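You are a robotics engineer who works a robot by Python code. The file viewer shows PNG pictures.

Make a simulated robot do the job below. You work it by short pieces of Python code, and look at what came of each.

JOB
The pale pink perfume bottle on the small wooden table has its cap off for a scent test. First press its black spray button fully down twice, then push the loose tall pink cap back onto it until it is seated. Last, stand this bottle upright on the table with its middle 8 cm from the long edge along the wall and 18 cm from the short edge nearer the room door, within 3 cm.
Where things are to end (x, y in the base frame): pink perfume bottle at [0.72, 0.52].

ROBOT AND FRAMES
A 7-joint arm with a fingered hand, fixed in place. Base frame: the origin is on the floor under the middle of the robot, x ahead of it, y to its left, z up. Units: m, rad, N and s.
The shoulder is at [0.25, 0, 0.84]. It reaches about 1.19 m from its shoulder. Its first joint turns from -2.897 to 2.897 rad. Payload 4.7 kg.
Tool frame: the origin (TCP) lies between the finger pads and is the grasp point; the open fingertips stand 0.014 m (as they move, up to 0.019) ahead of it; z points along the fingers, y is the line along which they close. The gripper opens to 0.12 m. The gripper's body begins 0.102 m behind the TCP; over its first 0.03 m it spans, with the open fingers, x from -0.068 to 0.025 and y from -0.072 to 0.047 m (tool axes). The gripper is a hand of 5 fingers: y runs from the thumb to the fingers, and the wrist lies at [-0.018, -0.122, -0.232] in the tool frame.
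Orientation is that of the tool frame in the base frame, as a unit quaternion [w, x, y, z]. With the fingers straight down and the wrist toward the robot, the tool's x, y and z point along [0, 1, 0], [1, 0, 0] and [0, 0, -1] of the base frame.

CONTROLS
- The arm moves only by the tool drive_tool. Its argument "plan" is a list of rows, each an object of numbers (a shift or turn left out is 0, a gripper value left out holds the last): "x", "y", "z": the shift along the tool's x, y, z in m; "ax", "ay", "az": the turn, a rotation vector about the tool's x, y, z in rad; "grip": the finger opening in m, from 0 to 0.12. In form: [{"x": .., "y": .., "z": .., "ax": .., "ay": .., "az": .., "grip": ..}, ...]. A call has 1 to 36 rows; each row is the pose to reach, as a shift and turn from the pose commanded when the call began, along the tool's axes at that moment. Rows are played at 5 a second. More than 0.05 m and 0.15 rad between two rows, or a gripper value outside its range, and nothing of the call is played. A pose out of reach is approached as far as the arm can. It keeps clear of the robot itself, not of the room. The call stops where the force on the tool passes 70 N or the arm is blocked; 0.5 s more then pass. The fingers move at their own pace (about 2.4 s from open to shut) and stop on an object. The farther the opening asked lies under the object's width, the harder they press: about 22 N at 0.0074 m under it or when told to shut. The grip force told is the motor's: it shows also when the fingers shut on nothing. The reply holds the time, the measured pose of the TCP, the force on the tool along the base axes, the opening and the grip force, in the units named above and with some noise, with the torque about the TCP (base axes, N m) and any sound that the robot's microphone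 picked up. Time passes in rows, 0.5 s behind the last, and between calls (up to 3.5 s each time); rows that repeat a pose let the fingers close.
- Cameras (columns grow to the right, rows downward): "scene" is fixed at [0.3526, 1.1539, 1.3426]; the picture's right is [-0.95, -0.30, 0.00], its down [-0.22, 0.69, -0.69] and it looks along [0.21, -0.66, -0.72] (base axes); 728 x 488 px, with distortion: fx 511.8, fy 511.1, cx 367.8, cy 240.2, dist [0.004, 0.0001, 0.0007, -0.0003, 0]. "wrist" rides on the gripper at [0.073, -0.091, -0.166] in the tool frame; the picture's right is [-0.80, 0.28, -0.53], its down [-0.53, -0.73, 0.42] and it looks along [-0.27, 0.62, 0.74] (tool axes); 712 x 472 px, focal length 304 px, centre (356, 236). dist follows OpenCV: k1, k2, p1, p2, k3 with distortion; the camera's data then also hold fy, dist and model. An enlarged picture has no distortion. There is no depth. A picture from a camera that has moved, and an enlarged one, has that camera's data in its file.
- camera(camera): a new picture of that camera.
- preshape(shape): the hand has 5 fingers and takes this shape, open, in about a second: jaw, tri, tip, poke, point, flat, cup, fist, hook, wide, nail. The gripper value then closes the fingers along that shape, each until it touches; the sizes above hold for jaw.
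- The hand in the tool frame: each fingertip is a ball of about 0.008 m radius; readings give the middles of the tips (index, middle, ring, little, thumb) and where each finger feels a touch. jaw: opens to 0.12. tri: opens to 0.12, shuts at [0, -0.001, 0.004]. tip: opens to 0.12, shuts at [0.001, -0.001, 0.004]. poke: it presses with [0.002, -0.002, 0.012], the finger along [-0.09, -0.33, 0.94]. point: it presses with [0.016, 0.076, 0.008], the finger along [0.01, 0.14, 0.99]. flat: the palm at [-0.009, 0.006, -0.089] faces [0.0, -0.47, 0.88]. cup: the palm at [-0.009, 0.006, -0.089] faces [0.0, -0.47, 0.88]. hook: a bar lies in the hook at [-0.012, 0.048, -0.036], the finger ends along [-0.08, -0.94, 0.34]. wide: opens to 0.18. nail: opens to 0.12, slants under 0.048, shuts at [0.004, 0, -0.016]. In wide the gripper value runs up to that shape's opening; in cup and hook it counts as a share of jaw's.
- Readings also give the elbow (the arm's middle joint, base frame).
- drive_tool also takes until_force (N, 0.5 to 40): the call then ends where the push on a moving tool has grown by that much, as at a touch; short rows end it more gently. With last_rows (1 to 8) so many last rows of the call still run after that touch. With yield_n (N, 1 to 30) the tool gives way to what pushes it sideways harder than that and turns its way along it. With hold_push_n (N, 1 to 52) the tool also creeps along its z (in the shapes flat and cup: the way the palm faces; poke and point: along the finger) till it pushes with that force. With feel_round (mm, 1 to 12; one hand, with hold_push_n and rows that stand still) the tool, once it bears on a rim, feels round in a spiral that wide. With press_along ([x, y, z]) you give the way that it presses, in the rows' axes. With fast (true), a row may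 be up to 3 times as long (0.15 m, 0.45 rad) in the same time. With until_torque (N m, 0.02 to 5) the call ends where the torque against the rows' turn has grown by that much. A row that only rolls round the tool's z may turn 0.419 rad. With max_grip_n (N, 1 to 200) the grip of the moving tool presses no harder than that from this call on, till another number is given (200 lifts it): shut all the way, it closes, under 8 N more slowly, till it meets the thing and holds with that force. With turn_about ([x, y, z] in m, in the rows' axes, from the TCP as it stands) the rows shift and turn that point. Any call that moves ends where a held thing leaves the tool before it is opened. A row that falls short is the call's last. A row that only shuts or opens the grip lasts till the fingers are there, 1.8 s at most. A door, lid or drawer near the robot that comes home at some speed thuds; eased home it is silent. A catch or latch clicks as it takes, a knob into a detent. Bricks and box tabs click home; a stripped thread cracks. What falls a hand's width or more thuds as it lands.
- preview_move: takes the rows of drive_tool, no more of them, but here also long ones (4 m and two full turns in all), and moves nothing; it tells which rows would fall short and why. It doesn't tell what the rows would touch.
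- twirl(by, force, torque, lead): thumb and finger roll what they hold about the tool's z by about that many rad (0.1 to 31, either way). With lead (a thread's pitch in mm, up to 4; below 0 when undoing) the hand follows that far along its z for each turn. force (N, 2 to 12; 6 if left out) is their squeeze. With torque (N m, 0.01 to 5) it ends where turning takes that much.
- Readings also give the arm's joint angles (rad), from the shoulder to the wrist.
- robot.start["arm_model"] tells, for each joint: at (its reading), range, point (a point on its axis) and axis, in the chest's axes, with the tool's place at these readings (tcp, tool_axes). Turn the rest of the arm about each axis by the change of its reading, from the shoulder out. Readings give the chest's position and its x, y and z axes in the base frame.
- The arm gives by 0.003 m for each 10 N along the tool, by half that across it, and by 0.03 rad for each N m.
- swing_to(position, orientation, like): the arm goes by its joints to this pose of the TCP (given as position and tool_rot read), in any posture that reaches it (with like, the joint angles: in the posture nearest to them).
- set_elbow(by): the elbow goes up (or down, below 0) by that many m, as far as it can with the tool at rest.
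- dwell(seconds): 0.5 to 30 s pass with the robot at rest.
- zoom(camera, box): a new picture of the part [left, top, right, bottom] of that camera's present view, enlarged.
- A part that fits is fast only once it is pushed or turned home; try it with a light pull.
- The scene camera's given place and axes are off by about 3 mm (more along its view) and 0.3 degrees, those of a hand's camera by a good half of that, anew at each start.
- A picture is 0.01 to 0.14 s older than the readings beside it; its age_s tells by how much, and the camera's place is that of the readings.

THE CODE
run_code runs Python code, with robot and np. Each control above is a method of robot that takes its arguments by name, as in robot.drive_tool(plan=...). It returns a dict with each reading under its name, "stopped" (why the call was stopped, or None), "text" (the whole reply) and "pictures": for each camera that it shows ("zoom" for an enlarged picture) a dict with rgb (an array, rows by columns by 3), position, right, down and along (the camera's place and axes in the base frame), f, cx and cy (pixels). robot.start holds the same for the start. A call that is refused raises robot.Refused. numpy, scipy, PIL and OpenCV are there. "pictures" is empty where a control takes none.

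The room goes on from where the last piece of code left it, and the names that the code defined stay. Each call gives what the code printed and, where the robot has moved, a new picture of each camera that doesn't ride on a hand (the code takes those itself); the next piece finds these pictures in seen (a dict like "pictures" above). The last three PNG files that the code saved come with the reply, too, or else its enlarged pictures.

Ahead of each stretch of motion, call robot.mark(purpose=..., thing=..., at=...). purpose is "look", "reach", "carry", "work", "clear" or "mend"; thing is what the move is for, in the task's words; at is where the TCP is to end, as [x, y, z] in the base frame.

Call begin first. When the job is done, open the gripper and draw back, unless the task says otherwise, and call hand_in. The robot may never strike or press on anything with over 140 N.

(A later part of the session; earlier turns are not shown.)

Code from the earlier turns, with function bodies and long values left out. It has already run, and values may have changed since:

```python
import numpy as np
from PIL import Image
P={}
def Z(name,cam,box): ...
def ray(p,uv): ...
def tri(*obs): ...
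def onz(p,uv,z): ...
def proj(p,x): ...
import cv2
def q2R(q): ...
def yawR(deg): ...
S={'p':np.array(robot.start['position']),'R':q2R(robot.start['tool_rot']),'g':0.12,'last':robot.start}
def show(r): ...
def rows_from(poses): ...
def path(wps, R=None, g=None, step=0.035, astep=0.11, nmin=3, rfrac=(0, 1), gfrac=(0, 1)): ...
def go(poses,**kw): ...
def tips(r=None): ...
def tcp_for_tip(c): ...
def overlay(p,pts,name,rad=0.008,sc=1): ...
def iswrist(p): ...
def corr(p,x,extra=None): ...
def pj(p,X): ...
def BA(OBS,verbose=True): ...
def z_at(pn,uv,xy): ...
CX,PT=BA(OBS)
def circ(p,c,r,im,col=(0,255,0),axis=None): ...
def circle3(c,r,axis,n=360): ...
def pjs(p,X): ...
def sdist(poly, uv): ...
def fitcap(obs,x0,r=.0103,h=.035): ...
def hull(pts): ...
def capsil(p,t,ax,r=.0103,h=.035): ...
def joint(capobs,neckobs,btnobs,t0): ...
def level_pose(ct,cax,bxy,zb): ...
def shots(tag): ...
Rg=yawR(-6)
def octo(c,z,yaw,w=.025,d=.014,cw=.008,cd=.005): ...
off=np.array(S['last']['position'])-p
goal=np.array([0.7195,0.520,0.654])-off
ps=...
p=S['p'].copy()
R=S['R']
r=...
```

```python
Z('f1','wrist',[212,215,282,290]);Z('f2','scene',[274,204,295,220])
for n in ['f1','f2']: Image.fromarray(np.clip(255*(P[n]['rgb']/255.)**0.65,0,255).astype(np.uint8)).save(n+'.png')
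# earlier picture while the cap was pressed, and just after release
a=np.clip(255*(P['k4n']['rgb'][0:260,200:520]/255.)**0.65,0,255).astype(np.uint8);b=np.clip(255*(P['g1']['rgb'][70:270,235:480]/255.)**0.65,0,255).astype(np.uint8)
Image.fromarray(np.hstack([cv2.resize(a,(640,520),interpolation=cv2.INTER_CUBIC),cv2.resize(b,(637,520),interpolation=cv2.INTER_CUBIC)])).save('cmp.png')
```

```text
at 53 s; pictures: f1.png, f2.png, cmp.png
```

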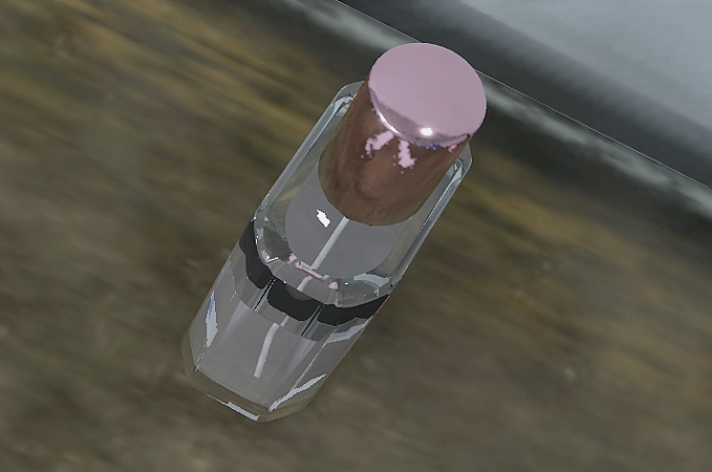

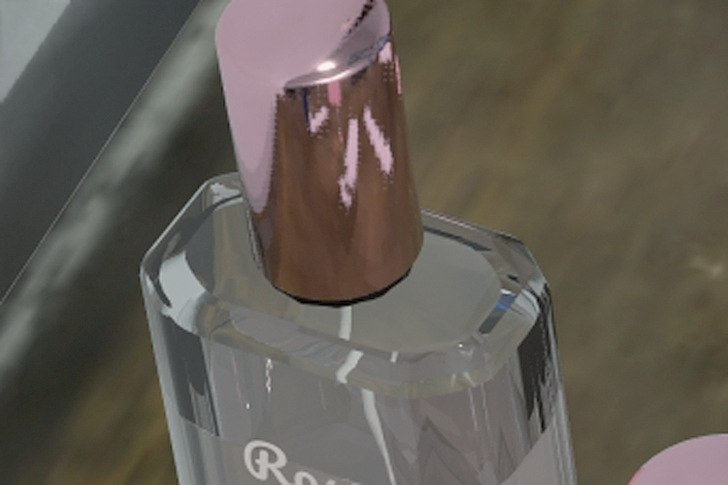

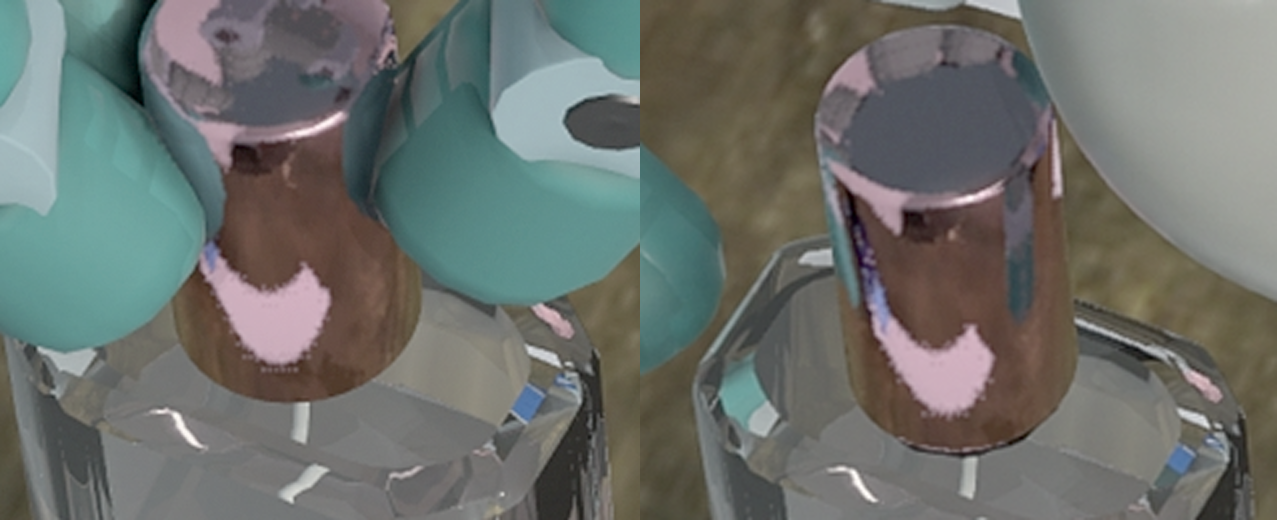

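```python
obs={'e2':([(242,145),(255,112),(285,93),(325,86),(365,94),(390,118)],[(280,345),(298,367),(340,374),(385,366),(410,346),(422,318)]),
     'f1':([(369,78),(382,53),(417,42),(455,52),(480,78),(487,105),(480,126)],[(318,170),(323,195),(345,217),(380,226),(410,218)])}
ct,cb,cax=fitcap(obs,np.array([.72,.52,.708,0,0]))
c0=onz(corr('sc',CX),(75,101),.6005);print('table corner',c0,'from wall edge',c0[0]-cb[0],'from door edge',cb[1]-c0[1])
n=robot.camera(camera='scene')['pictures']['scene']['rgb'].astype(float);o=P['s0']['rgb'].astype(float)
d=np.clip(np.abs(n-o).mean(2)*4,0,255).astype(np.uint8);Image.fromarray(d[150:460,140:470]).resize((990,930)).save('diff.png')
```

```text
rms 2.41 top [0.7209 0.5224 0.709 ] bottom [0.7202 0.5228 0.674 ] axis [ 0.022 -0.013  1.   ]
table corner [0.7997 0.342  0.6005] from wall edge 0.07953190159767021 from door edge 0.1808363634996461
at 53 s; pictures: diff.png
```

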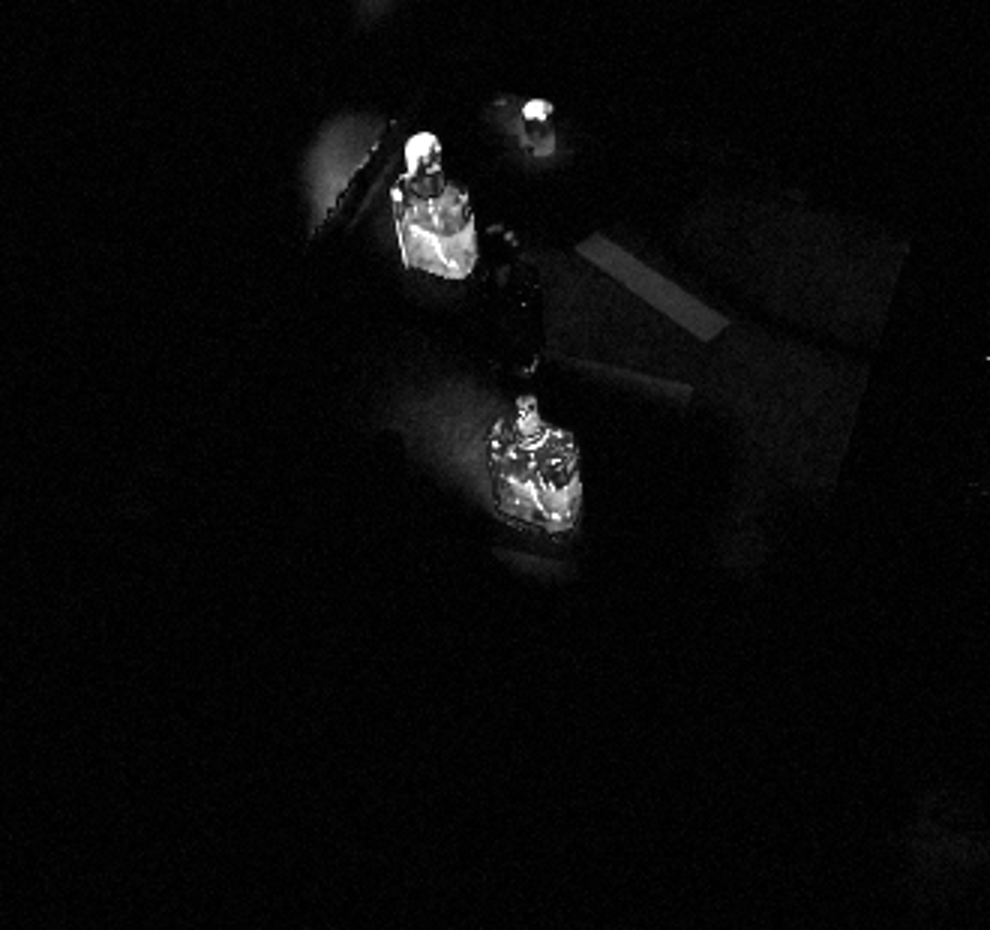

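Request:
hand_in()

```text
Handed in.
```

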